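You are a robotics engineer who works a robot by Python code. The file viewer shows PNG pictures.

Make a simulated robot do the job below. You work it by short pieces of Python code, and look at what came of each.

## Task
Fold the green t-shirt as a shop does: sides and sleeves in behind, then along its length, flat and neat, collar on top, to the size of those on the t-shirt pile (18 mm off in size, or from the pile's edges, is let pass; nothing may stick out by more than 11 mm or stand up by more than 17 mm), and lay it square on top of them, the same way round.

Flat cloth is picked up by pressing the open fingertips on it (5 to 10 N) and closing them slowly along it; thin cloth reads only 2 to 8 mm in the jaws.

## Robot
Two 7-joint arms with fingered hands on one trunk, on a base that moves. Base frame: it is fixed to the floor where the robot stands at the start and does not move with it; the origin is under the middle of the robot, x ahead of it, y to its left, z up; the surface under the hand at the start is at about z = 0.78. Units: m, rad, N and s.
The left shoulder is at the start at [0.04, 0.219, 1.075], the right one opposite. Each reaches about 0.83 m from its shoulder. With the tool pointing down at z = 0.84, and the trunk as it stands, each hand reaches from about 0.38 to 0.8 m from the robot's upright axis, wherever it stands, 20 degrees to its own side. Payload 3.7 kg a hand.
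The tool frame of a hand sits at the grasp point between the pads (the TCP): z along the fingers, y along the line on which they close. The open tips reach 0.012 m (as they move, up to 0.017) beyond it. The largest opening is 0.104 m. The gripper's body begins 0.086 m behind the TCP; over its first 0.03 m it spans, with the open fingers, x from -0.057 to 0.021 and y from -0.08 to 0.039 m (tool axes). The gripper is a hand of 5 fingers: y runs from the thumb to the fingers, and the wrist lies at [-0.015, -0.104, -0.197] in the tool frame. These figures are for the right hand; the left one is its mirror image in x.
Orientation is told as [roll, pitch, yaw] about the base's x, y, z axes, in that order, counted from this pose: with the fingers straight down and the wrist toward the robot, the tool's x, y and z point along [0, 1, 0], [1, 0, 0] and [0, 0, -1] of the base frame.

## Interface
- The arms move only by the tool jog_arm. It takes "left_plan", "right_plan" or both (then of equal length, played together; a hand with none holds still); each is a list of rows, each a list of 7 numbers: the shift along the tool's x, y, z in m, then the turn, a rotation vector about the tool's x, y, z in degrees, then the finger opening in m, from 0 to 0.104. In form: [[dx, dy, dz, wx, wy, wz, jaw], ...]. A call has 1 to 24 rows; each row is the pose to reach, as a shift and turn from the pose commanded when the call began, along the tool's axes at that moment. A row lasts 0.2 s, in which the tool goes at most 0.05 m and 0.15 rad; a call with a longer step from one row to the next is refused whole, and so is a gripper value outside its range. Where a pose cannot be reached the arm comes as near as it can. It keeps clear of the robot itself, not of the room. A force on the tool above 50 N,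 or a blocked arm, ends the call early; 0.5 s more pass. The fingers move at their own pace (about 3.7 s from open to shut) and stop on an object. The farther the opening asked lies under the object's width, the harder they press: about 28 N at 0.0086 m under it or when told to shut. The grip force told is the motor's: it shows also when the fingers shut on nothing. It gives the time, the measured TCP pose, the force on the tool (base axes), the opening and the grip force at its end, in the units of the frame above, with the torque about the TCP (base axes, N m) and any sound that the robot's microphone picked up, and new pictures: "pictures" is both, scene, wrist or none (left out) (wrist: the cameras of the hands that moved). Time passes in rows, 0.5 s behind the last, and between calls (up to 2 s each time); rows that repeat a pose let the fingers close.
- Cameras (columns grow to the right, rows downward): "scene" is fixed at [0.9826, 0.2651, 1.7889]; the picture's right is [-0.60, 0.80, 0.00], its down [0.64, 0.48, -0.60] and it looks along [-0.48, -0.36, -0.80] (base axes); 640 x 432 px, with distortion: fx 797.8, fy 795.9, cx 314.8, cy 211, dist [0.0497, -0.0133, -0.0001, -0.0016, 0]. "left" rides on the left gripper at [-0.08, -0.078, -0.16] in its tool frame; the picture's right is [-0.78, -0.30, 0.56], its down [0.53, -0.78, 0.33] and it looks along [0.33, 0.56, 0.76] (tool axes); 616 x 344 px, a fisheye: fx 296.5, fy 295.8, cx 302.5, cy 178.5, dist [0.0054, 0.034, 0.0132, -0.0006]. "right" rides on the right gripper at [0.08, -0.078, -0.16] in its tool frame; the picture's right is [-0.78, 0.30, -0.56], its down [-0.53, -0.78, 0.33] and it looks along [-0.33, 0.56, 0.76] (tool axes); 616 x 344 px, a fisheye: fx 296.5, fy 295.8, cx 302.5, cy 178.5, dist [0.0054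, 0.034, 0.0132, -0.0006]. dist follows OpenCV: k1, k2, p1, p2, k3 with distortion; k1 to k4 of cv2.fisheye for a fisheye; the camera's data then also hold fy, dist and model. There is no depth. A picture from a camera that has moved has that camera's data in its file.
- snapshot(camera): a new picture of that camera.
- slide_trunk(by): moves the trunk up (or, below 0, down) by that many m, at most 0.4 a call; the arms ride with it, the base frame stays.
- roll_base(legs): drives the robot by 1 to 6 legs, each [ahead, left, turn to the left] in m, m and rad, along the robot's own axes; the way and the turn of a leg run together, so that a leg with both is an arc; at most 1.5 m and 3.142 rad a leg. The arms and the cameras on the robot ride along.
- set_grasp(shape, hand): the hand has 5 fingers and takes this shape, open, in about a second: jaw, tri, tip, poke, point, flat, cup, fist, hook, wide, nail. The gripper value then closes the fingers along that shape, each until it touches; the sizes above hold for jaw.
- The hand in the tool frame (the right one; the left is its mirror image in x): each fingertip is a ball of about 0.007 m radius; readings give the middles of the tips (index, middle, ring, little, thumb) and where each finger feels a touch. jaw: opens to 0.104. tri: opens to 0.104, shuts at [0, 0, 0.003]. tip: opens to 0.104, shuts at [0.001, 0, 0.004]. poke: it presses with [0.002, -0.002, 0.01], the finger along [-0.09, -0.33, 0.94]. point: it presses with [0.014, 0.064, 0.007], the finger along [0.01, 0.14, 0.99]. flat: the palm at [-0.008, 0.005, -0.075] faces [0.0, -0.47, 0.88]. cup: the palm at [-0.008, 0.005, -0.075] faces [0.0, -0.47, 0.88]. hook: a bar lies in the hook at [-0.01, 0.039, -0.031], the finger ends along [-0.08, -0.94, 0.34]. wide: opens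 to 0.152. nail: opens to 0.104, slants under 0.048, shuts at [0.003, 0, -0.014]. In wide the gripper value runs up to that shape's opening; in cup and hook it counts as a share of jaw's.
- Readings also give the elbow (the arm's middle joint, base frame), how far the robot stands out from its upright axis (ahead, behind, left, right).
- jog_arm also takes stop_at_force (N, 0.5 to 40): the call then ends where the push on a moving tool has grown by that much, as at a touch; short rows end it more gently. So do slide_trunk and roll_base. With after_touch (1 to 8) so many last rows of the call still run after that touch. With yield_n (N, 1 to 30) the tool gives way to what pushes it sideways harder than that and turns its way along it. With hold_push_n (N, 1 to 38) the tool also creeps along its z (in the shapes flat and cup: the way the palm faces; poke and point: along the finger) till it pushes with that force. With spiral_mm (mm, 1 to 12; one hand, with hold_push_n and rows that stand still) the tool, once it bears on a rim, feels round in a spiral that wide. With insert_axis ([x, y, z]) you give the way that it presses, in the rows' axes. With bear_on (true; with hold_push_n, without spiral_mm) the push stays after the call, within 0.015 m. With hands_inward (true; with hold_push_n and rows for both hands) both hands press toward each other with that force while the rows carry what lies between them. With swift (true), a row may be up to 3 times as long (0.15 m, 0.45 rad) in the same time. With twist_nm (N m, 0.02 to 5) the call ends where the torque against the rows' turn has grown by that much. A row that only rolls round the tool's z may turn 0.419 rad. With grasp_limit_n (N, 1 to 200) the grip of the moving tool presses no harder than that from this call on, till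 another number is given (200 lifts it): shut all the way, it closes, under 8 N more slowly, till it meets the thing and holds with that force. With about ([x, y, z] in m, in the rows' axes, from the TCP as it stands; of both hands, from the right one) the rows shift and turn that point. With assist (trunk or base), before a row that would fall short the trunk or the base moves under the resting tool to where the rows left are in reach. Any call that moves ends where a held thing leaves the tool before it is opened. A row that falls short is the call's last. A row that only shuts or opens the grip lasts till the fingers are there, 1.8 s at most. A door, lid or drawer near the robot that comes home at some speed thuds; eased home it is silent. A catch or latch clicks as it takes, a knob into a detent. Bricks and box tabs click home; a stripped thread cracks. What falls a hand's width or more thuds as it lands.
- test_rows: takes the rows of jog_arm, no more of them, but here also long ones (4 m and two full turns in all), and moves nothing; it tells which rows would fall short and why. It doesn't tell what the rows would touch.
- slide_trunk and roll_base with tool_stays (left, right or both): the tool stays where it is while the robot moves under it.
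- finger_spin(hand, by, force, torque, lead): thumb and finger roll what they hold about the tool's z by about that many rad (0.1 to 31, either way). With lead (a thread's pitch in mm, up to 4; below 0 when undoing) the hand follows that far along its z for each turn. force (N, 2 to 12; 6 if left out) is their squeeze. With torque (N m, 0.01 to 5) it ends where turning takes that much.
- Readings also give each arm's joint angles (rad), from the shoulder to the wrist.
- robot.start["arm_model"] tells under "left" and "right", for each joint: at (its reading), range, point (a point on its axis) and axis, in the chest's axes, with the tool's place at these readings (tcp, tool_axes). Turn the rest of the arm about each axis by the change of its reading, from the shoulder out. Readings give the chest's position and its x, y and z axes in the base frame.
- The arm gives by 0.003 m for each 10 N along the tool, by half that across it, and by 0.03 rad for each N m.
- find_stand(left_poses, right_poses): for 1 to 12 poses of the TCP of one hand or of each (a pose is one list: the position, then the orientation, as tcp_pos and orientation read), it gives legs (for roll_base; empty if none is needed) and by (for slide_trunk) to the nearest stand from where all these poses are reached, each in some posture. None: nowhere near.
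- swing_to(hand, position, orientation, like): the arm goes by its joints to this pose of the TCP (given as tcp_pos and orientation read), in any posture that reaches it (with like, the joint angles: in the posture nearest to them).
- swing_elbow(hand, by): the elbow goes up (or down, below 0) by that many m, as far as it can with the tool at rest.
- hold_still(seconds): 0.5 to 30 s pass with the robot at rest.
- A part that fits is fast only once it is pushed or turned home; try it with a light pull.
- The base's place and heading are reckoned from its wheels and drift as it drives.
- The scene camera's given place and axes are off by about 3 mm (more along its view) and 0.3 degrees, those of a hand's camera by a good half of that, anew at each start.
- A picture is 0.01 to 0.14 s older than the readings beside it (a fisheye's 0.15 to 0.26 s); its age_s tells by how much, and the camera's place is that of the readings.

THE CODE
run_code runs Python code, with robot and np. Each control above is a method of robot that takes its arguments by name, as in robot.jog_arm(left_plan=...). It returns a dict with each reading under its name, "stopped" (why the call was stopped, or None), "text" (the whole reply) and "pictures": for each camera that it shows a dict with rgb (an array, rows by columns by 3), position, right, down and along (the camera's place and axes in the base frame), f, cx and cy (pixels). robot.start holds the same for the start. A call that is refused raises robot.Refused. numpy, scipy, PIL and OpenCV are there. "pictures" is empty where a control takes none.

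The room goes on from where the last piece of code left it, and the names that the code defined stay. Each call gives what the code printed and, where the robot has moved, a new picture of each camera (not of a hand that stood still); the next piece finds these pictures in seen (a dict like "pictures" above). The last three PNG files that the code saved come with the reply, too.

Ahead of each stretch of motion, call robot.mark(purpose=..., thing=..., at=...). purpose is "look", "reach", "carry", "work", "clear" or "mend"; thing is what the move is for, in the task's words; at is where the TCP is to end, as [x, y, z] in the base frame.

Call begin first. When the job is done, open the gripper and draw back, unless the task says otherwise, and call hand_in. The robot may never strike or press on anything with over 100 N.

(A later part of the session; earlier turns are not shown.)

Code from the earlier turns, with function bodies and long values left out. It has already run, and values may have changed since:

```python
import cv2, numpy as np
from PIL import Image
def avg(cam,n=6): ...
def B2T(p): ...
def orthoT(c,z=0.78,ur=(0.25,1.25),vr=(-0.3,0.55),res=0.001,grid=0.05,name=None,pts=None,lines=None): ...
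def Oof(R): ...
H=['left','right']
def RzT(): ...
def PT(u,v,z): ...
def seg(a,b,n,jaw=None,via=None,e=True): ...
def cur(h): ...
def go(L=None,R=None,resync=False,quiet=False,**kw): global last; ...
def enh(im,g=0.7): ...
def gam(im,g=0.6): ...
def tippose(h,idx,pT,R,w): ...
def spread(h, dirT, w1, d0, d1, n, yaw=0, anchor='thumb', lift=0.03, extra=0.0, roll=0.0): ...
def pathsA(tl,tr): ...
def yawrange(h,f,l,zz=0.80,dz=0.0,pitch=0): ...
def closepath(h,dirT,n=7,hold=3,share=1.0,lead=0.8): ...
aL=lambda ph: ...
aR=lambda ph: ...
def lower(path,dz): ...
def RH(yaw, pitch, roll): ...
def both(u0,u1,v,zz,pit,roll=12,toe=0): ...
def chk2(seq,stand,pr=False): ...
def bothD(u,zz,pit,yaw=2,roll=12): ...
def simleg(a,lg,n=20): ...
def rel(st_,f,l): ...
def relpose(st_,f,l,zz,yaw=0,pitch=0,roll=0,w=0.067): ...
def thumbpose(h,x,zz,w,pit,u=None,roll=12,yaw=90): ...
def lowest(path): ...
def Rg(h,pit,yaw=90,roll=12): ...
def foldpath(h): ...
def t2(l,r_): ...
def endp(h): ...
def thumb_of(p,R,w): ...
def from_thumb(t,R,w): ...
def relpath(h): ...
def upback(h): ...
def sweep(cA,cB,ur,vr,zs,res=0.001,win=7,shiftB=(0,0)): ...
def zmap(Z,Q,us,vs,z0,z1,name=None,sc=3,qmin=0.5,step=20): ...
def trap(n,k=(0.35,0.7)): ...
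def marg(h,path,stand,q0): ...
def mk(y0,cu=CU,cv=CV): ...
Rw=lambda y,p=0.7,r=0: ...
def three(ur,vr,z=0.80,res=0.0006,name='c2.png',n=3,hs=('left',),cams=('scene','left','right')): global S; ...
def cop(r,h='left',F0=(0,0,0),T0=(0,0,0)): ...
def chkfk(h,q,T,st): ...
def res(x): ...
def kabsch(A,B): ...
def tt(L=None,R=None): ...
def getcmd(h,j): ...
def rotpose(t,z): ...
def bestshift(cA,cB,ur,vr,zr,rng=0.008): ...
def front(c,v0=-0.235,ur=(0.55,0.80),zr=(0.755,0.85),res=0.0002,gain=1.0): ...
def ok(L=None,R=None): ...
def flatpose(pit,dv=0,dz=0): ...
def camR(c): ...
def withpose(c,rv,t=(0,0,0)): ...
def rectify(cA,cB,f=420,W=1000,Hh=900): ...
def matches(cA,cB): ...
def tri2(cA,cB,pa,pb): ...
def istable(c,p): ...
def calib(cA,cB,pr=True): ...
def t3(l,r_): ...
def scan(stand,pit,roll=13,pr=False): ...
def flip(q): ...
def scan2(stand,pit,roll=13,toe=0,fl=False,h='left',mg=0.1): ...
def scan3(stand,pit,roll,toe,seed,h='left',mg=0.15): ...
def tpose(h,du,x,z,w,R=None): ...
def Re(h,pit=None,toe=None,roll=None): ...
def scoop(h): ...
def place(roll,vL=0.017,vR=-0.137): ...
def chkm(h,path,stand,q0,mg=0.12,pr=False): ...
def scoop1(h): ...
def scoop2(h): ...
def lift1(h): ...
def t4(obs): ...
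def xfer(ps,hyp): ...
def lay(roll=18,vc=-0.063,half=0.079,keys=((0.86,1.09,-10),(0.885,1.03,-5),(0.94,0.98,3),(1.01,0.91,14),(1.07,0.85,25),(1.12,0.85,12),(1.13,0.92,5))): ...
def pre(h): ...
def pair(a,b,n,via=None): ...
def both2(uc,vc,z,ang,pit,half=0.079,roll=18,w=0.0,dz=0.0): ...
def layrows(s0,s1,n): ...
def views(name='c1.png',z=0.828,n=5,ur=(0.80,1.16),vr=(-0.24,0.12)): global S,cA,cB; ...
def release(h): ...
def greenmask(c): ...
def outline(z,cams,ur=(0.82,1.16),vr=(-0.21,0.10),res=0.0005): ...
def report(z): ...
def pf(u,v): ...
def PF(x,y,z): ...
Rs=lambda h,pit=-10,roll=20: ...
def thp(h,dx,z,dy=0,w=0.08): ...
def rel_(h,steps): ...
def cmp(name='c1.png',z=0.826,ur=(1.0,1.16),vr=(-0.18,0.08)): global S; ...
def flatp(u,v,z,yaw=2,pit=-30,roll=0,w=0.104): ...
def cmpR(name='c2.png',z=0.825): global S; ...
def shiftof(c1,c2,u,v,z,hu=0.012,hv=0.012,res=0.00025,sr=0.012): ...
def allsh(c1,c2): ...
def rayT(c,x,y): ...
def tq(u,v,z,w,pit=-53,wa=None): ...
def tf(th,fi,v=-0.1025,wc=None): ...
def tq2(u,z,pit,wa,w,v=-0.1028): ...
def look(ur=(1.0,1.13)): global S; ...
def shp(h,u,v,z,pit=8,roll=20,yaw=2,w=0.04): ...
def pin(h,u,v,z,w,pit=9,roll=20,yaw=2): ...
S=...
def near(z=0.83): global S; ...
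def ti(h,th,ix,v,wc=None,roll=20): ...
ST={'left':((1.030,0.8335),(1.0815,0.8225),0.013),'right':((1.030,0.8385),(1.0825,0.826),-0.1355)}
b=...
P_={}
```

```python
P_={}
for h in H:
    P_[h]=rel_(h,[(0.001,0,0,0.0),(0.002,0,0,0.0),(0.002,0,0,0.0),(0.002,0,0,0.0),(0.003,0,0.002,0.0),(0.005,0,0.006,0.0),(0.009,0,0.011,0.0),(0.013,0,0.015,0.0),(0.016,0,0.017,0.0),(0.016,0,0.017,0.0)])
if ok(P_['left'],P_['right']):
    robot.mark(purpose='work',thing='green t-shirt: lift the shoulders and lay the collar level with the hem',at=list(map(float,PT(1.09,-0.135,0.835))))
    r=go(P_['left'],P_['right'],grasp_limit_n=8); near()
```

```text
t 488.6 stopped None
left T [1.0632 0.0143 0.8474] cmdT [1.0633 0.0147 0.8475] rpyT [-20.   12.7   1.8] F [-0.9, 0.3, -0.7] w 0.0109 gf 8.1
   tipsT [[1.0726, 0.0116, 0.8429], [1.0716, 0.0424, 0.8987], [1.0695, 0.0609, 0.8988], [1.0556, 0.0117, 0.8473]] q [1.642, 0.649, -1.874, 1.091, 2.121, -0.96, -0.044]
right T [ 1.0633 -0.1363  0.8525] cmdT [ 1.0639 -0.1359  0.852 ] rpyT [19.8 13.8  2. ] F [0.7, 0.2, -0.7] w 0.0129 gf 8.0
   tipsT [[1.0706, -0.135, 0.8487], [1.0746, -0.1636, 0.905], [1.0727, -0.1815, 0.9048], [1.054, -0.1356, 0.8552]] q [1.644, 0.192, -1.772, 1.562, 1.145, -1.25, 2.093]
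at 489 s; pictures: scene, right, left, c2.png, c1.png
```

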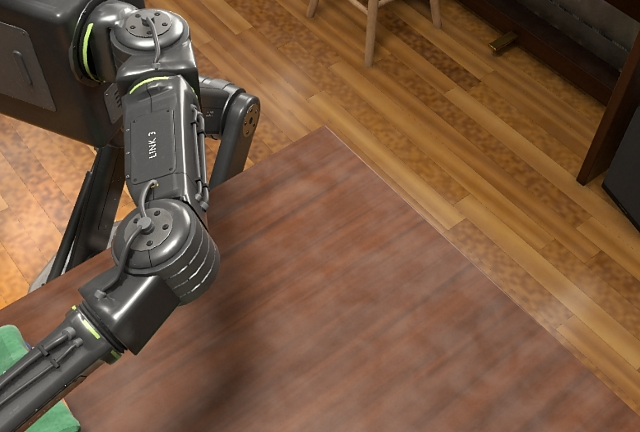

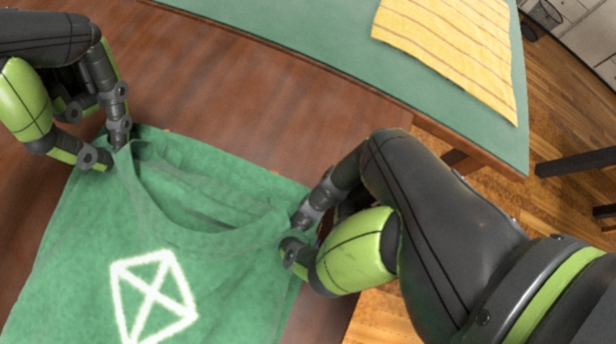

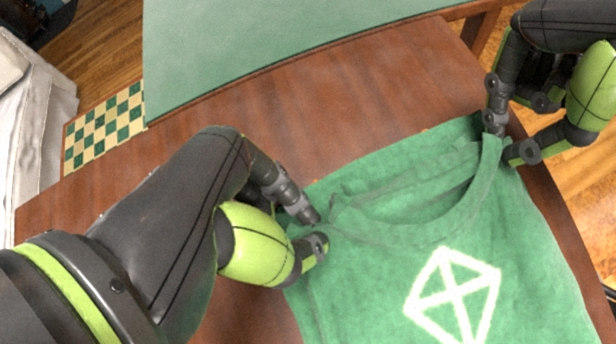

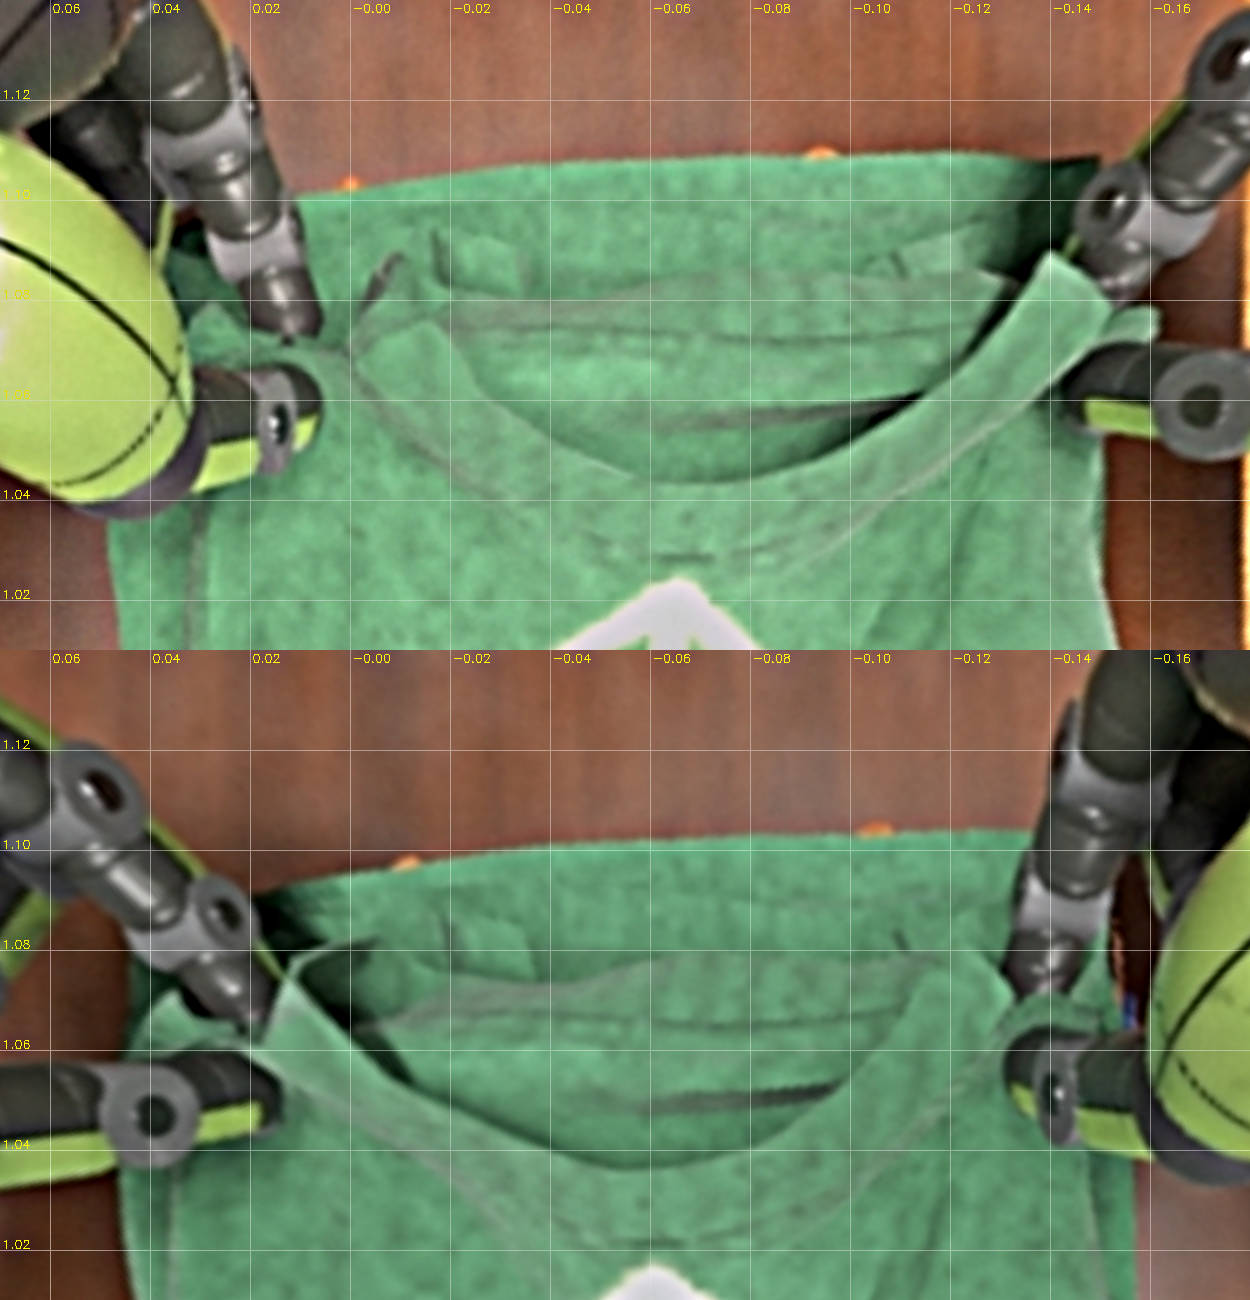

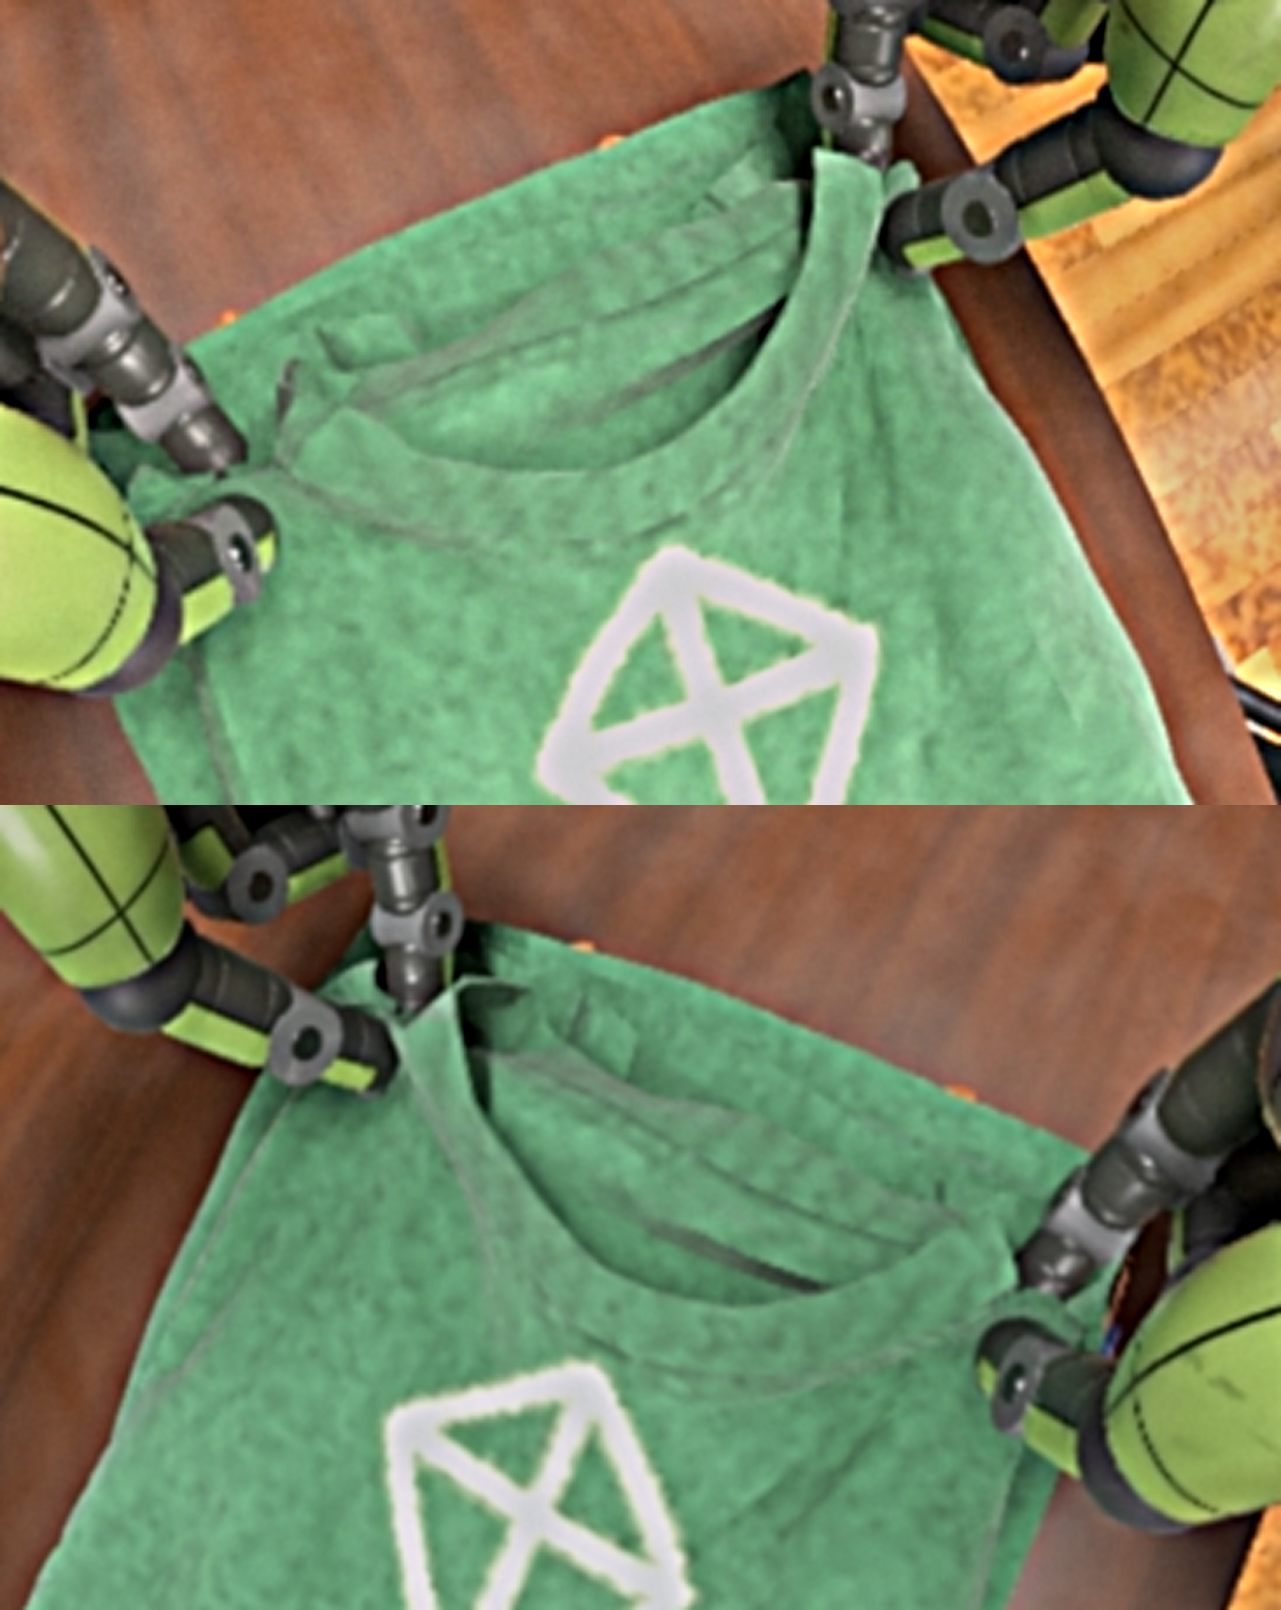

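```python
P_={}
for h,d in (('left',0.010),('right',0.013)):
    P_[h]=rel_(h,[(d*t,(0.0045 if h=='left' else 0.0035)*t,-0.010*t**2,0.0) for t in (0.1,0.3,0.55,0.8,0.95,1,1)])
if ok(P_['left'],P_['right']):
    r=go(P_['left'],P_['right']); near()
    Image.fromarray(orthoT(S['scene'],z=0.825,ur=(0.84,0.96),vr=(-0.19,0.06),res=0.0003,grid=0.02)).save('c3.png')
```

```text
t 490.5 stopped None
left T [1.0724 0.0198 0.8375] cmdT [1.0731 0.0195 0.8375] rpyT [-20.   12.7   1.9] F [-1.1, 0.1, -0.6] w 0.0109 gf 7.5
   tipsT [[1.0818, 0.0171, 0.833], [1.0808, 0.048, 0.8888], [1.0786, 0.0665, 0.8889], [1.0648, 0.0172, 0.8374]] q [1.606, 0.609, -1.855, 1.007, 2.131, -0.972, -0.087]
right T [ 1.0765 -0.1321  0.8422] cmdT [ 1.0768 -0.1319  0.842 ] rpyT [19.8 13.7  2.1] F [0.7, -0.2, -0.8] w 0.0129 gf 7.8
   tipsT [[1.0838, -0.1308, 0.8384], [1.0877, -0.1594, 0.8948], [1.0859, -0.1773, 0.8946], [1.0672, -0.1315, 0.8448]] q [1.62, 0.185, -1.775, 1.506, 1.136, -1.222, 2.053]
at 493 s; pictures: scene, right, left, c2.png, c1.png, c3.png
```

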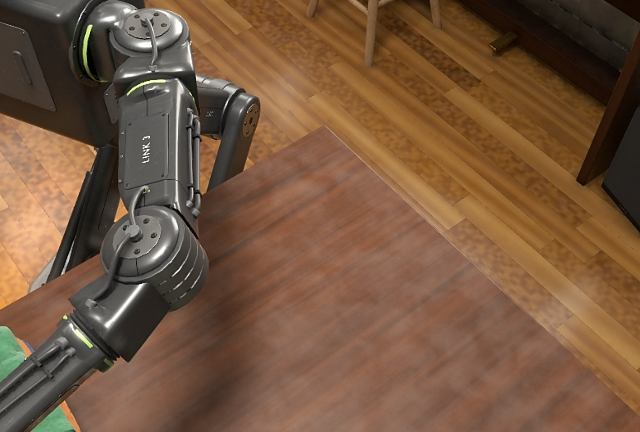

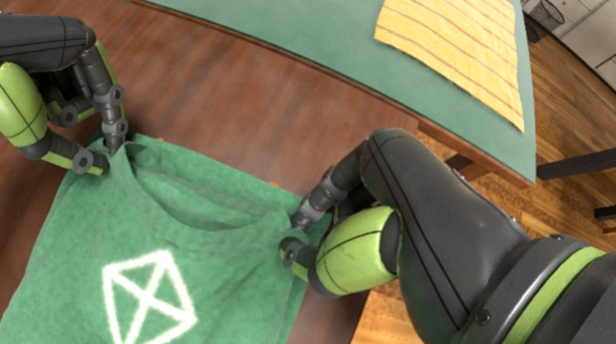

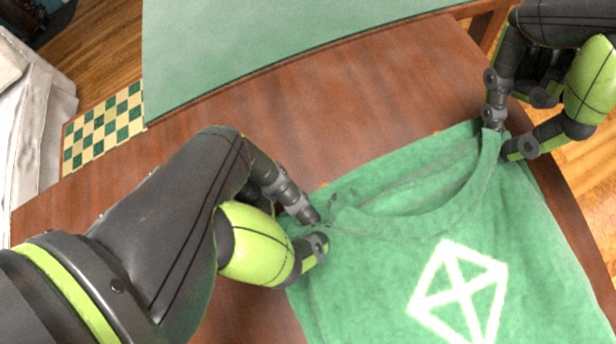

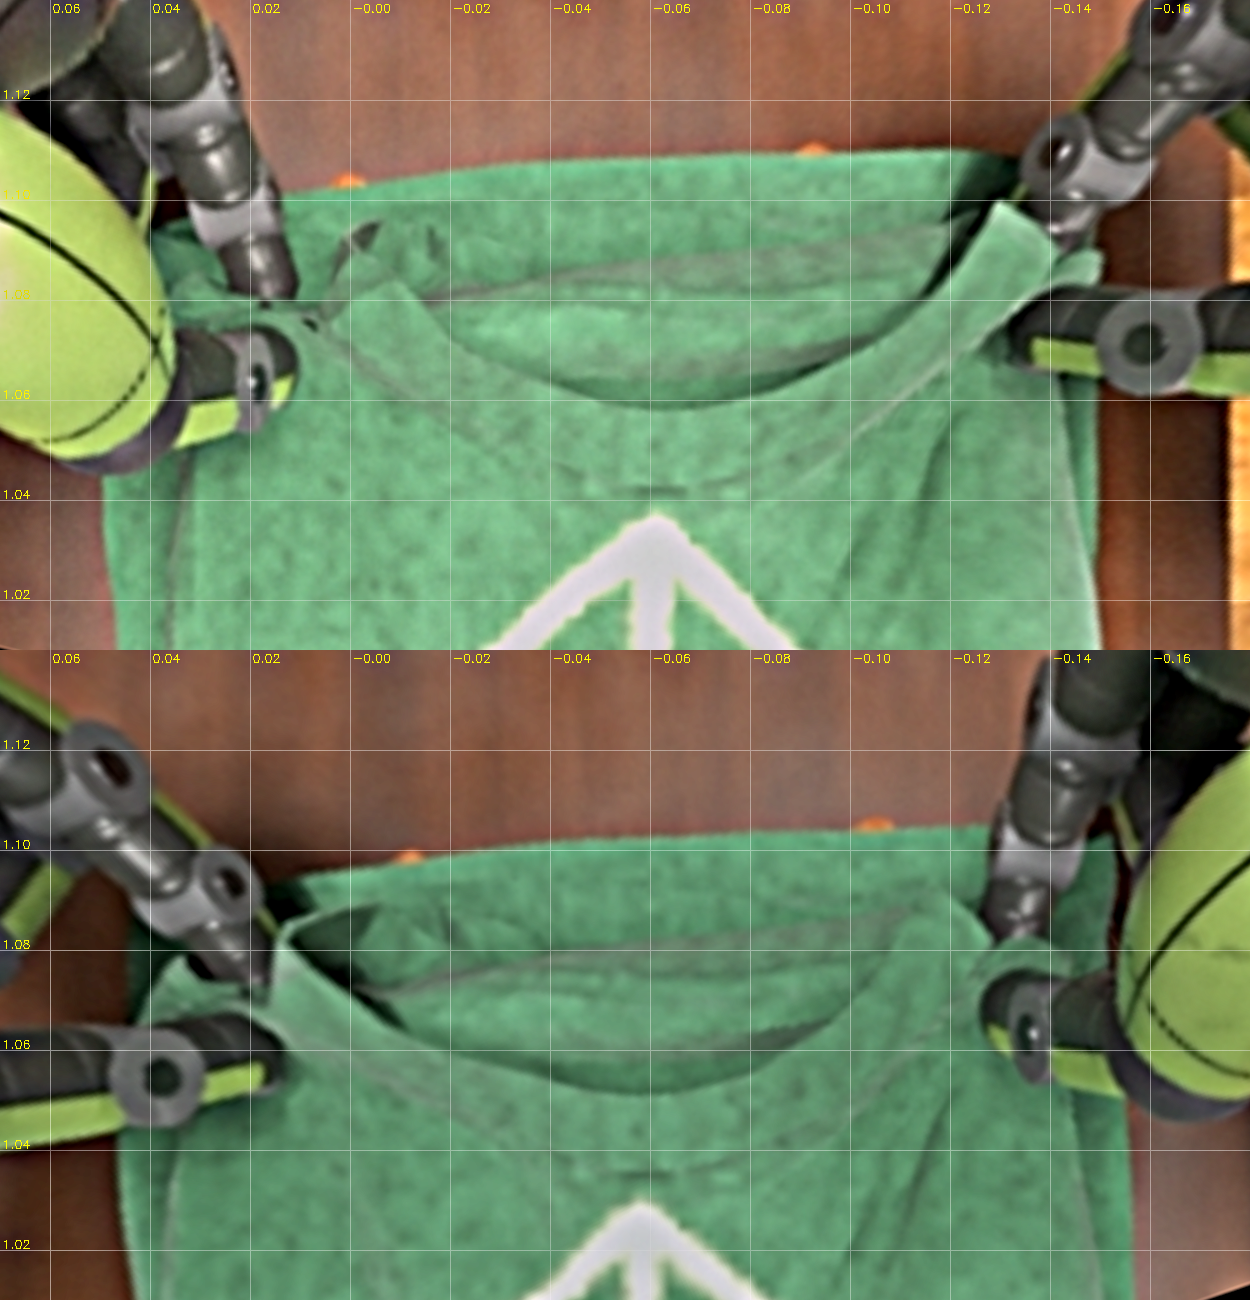

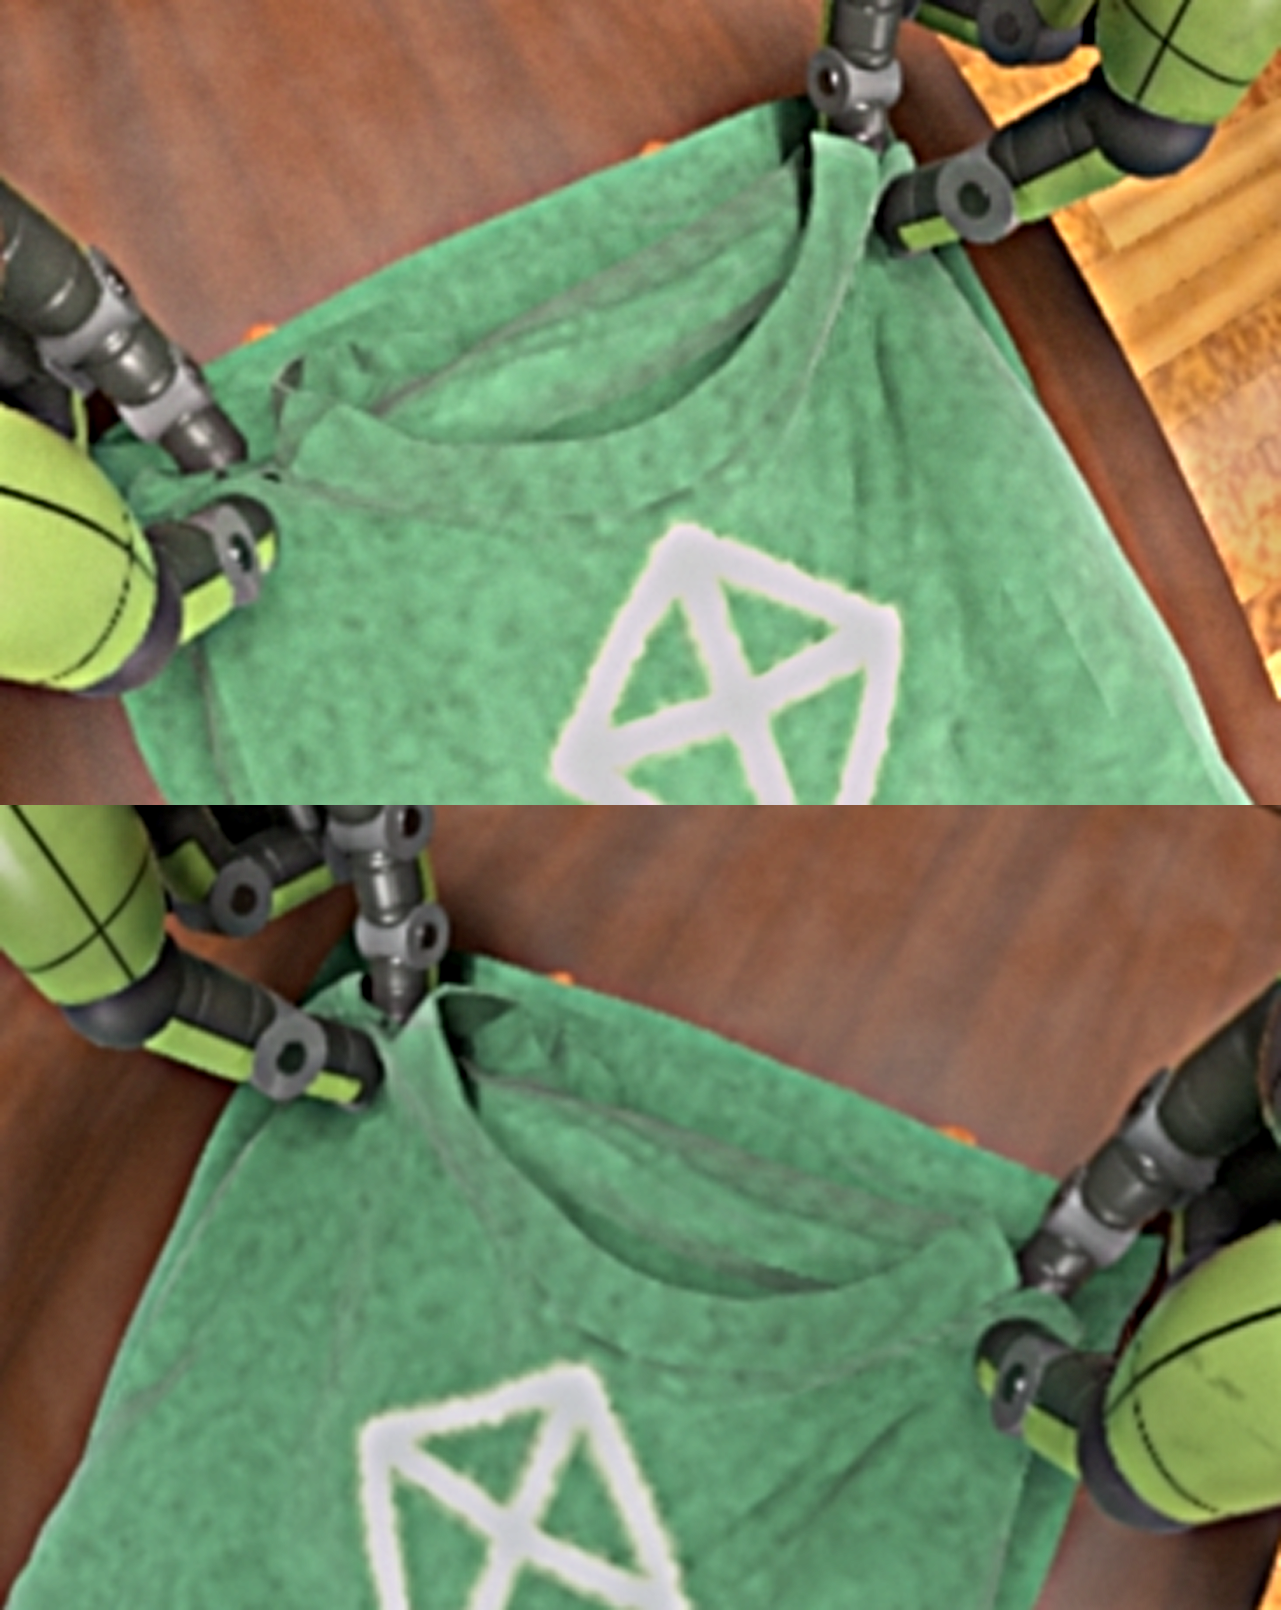

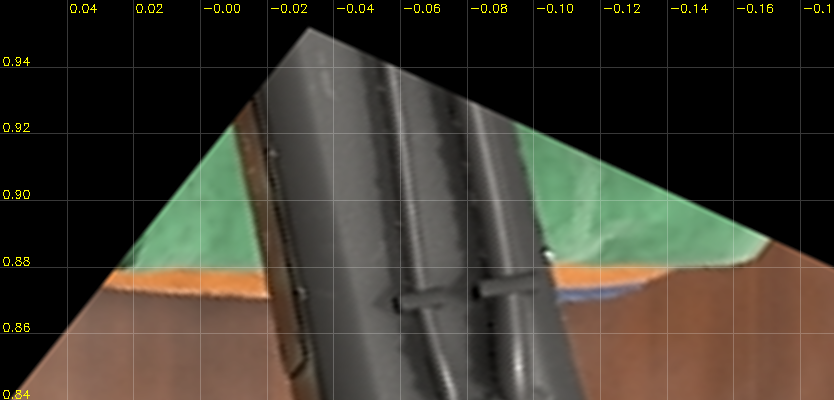

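```python
P_={}
for h in H:
    P_[h]=rel_(h,[(0,0,0.003,0.0),(0,0,0.006,0.0),(0.001,0,0.007,0.020),(0.004,0,0.0075,0.026),(0.007,0,0.008,0.032),(0.010,0,0.009,0.038),(0.013,0,0.010,0.044),(0.016,0,0.011,0.050),(0.019,0,0.013,0.056),(0.021,0,0.016,0.060),(0.021,0,0.016,0.060)])
if ok(P_['left'],P_['right']):
    robot.mark(purpose='clear',thing='green t-shirt: let go of the shoulders',at=list(map(float,P_['right'][-1][0])))
    r=go(P_['left'],P_['right']); near()
    Image.fromarray(orthoT(S['scene'],z=0.825,ur=(0.84,0.96),vr=(-0.19,0.06),res=0.0003,grid=0.02)).save('c3.png')
```

```text
t 495.4 stopped None
left T [1.0937 0.0206 0.8538] cmdT [1.0941 0.0203 0.8535] rpyT [-20.   12.7   1.9] F [-0.7, 0.6, -0.8] w 0.0588 gf 0.0
   tipsT [[1.1294, 0.0214, 0.8421], [1.0985, 0.0449, 0.8956], [1.0947, 0.0621, 0.8977], [1.0567, 0.0189, 0.8589]] q [1.606, 0.529, -1.819, 0.871, 2.145, -1.038, -0.12]
right T [ 1.0973 -0.131   0.8584] cmdT [ 1.0978 -0.1311  0.858 ] rpyT [19.8 13.7  2. ] F [1.0, 0.0, -0.5] w 0.0602 gf 0.0
   tipsT [[1.133, -0.1284, 0.8465], [1.1051, -0.1551, 0.8988], [1.1022, -0.1733, 0.9023], [1.0605, -0.132, 0.864]] q [1.634, 0.195, -1.749, 1.449, 1.173, -1.223, 1.97]
at 495 s; pictures: scene, right, left, c2.png, c1.png, c3.png
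```

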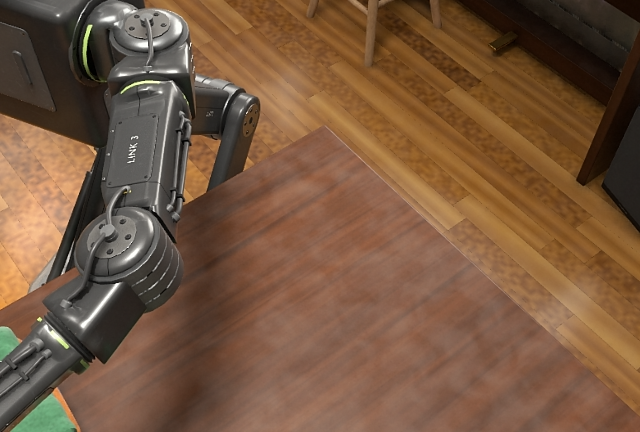

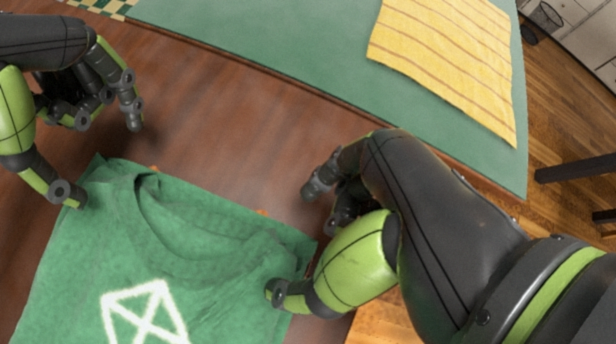

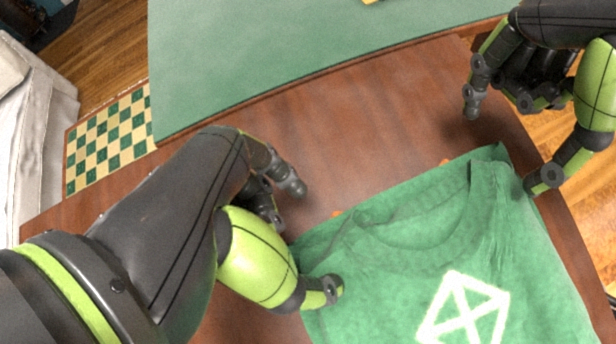

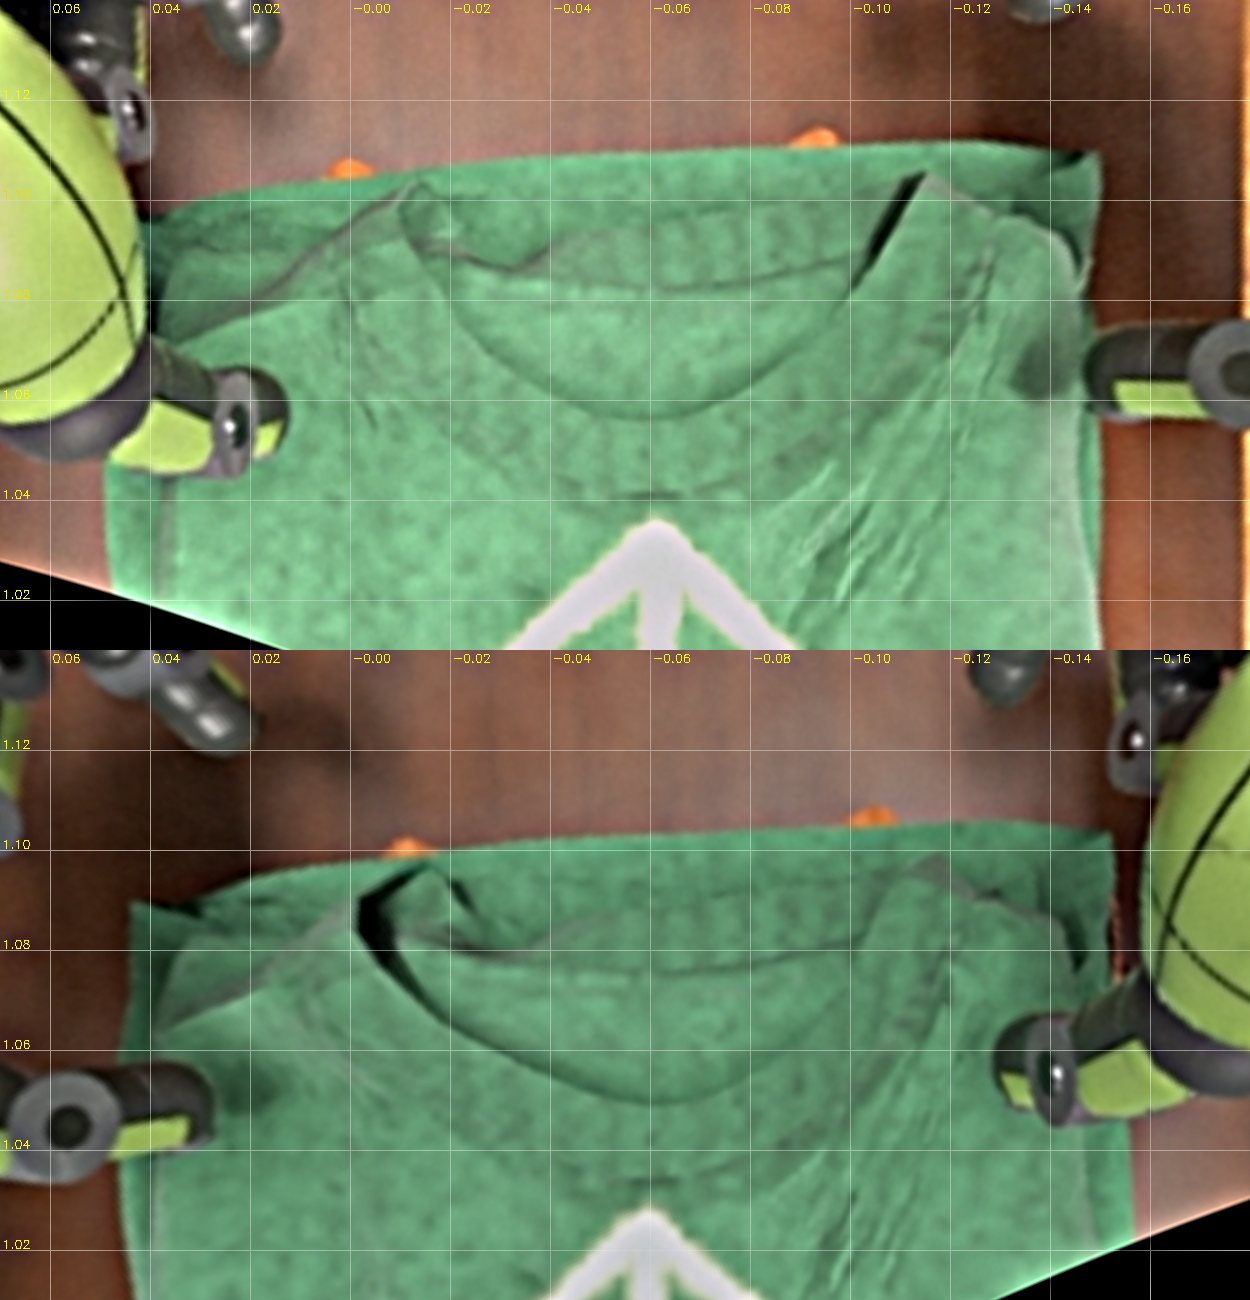

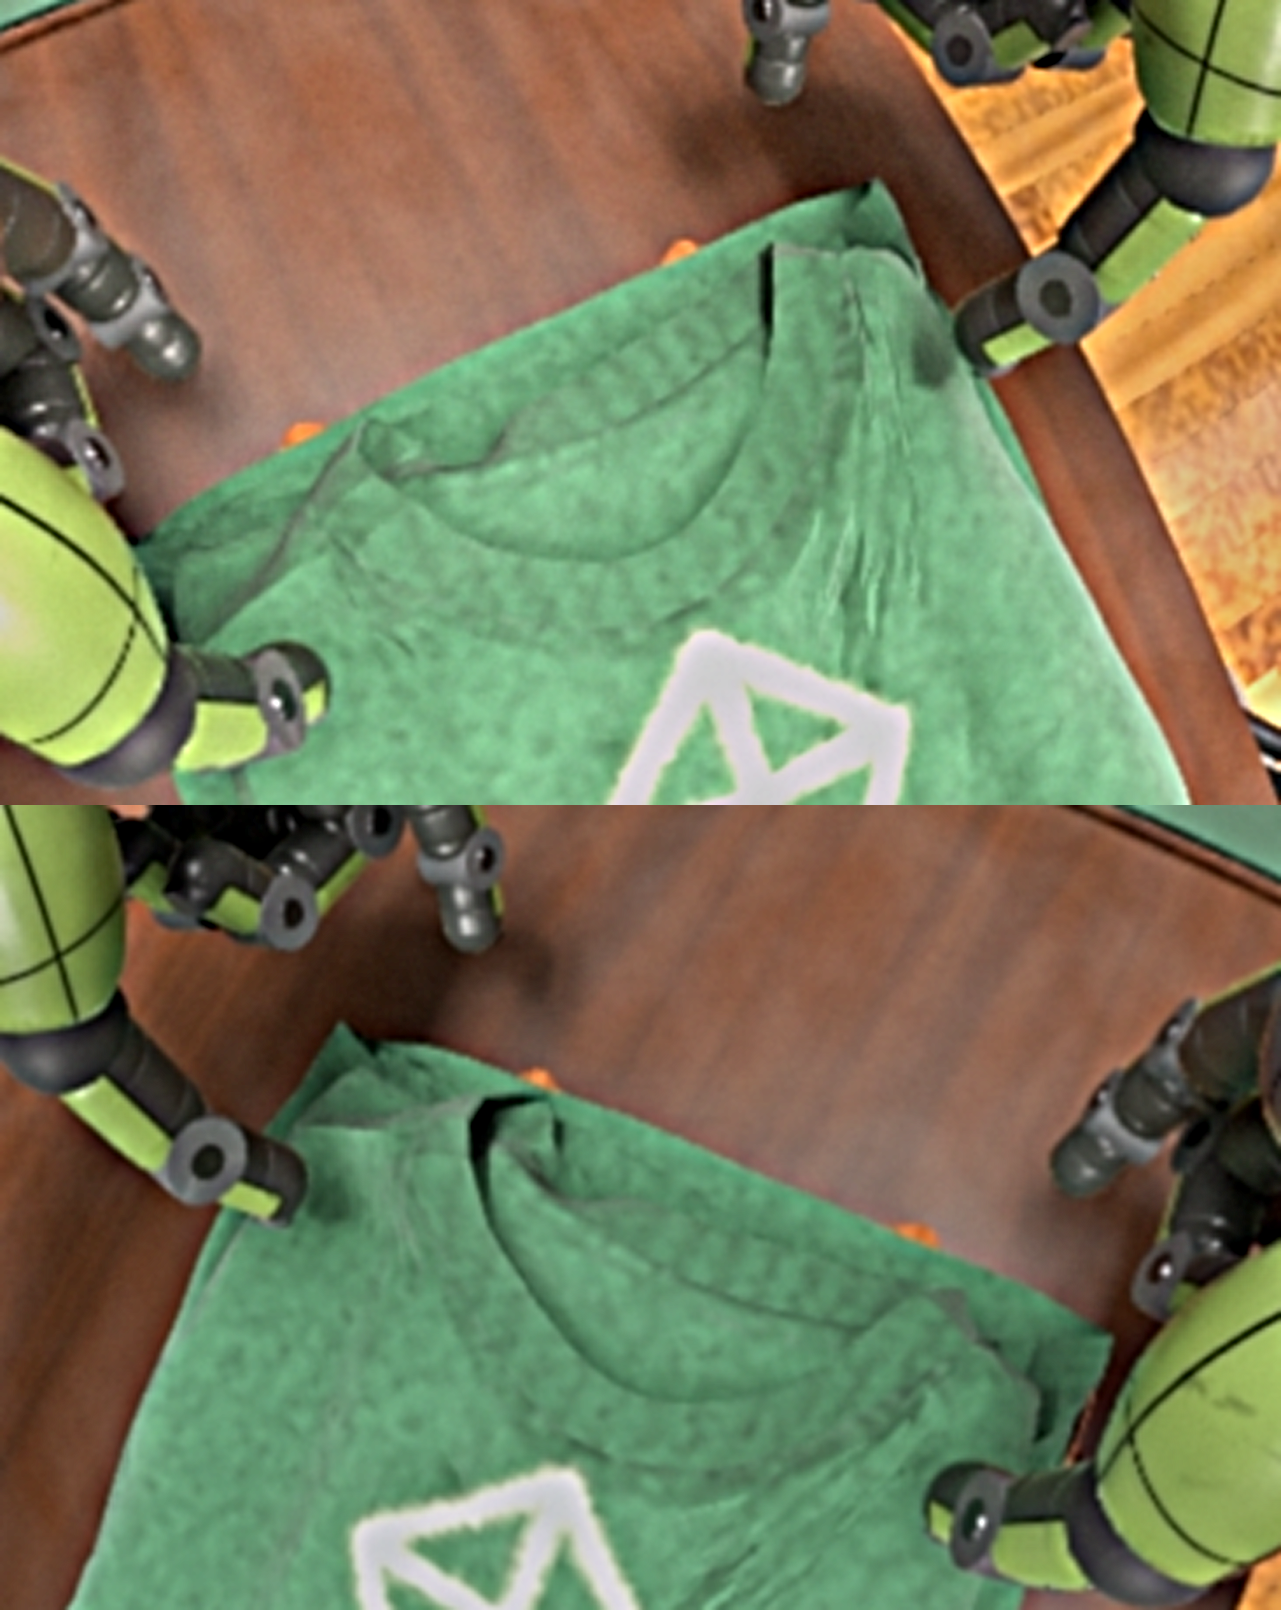

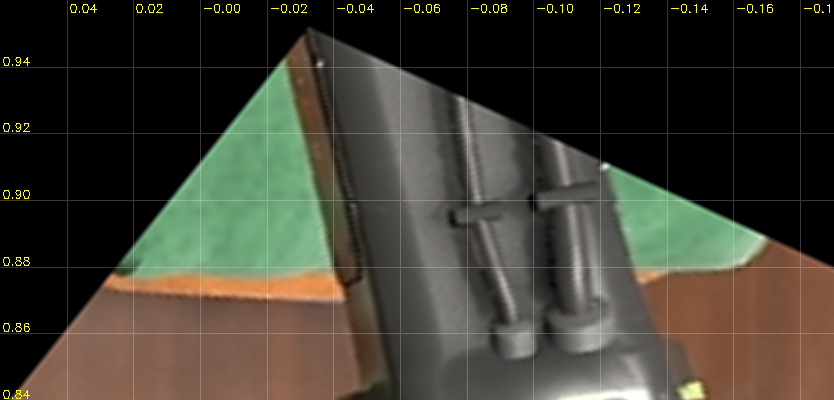

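```python
S={k:avg(k,10) for k in H}; S['scene']=avg('scene',2)
try: cA,cB=calib(S['left'],S['right'])
except Exception as e: print('calib',e)
Z,Q,us,vs=sweep(cA,cB,(1.02,1.125),(-0.17,0.06),np.arange(0.80,0.865,0.0005),res=0.0005,win=5)
zmap(Z,Q,us,vs,0.812,0.85,'c1.png',sc=3,qmin=0.4,step=20)
Image.fromarray(np.vstack([enh(orthoT(c,z=0.835,ur=(1.04,1.125),vr=(-0.17,0.06),res=0.00017,grid=0.01),0.3) for c in (cA,cB)])).save('c2.png')
A=S['left']['rgb'][190:270,285:410]; B=S['right']['rgb'][145:225,75:200]
A2=S['left']['rgb'][130:210,420:545]; B2=S['right']['rgb'][190:270,210:335]
rs=lambda X_:enh(cv2.resize(X_,None,fx=6.5,fy=6.5,interpolation=cv2.INTER_CUBIC),0.3)
Image.fromarray(np.vstack([np.hstack([rs(A),rs(B)]),np.hstack([rs(A2),rs(B2)])])).save('c3.png')
```

```text
n 137 table 23 x [ 1.2  5.9  2.1 -3.  -4.8 -3.6  4.  -2.  -1.7 -0.3] med res px 0.24
at 495 s; pictures: c1.png, c2.png, c3.png
```

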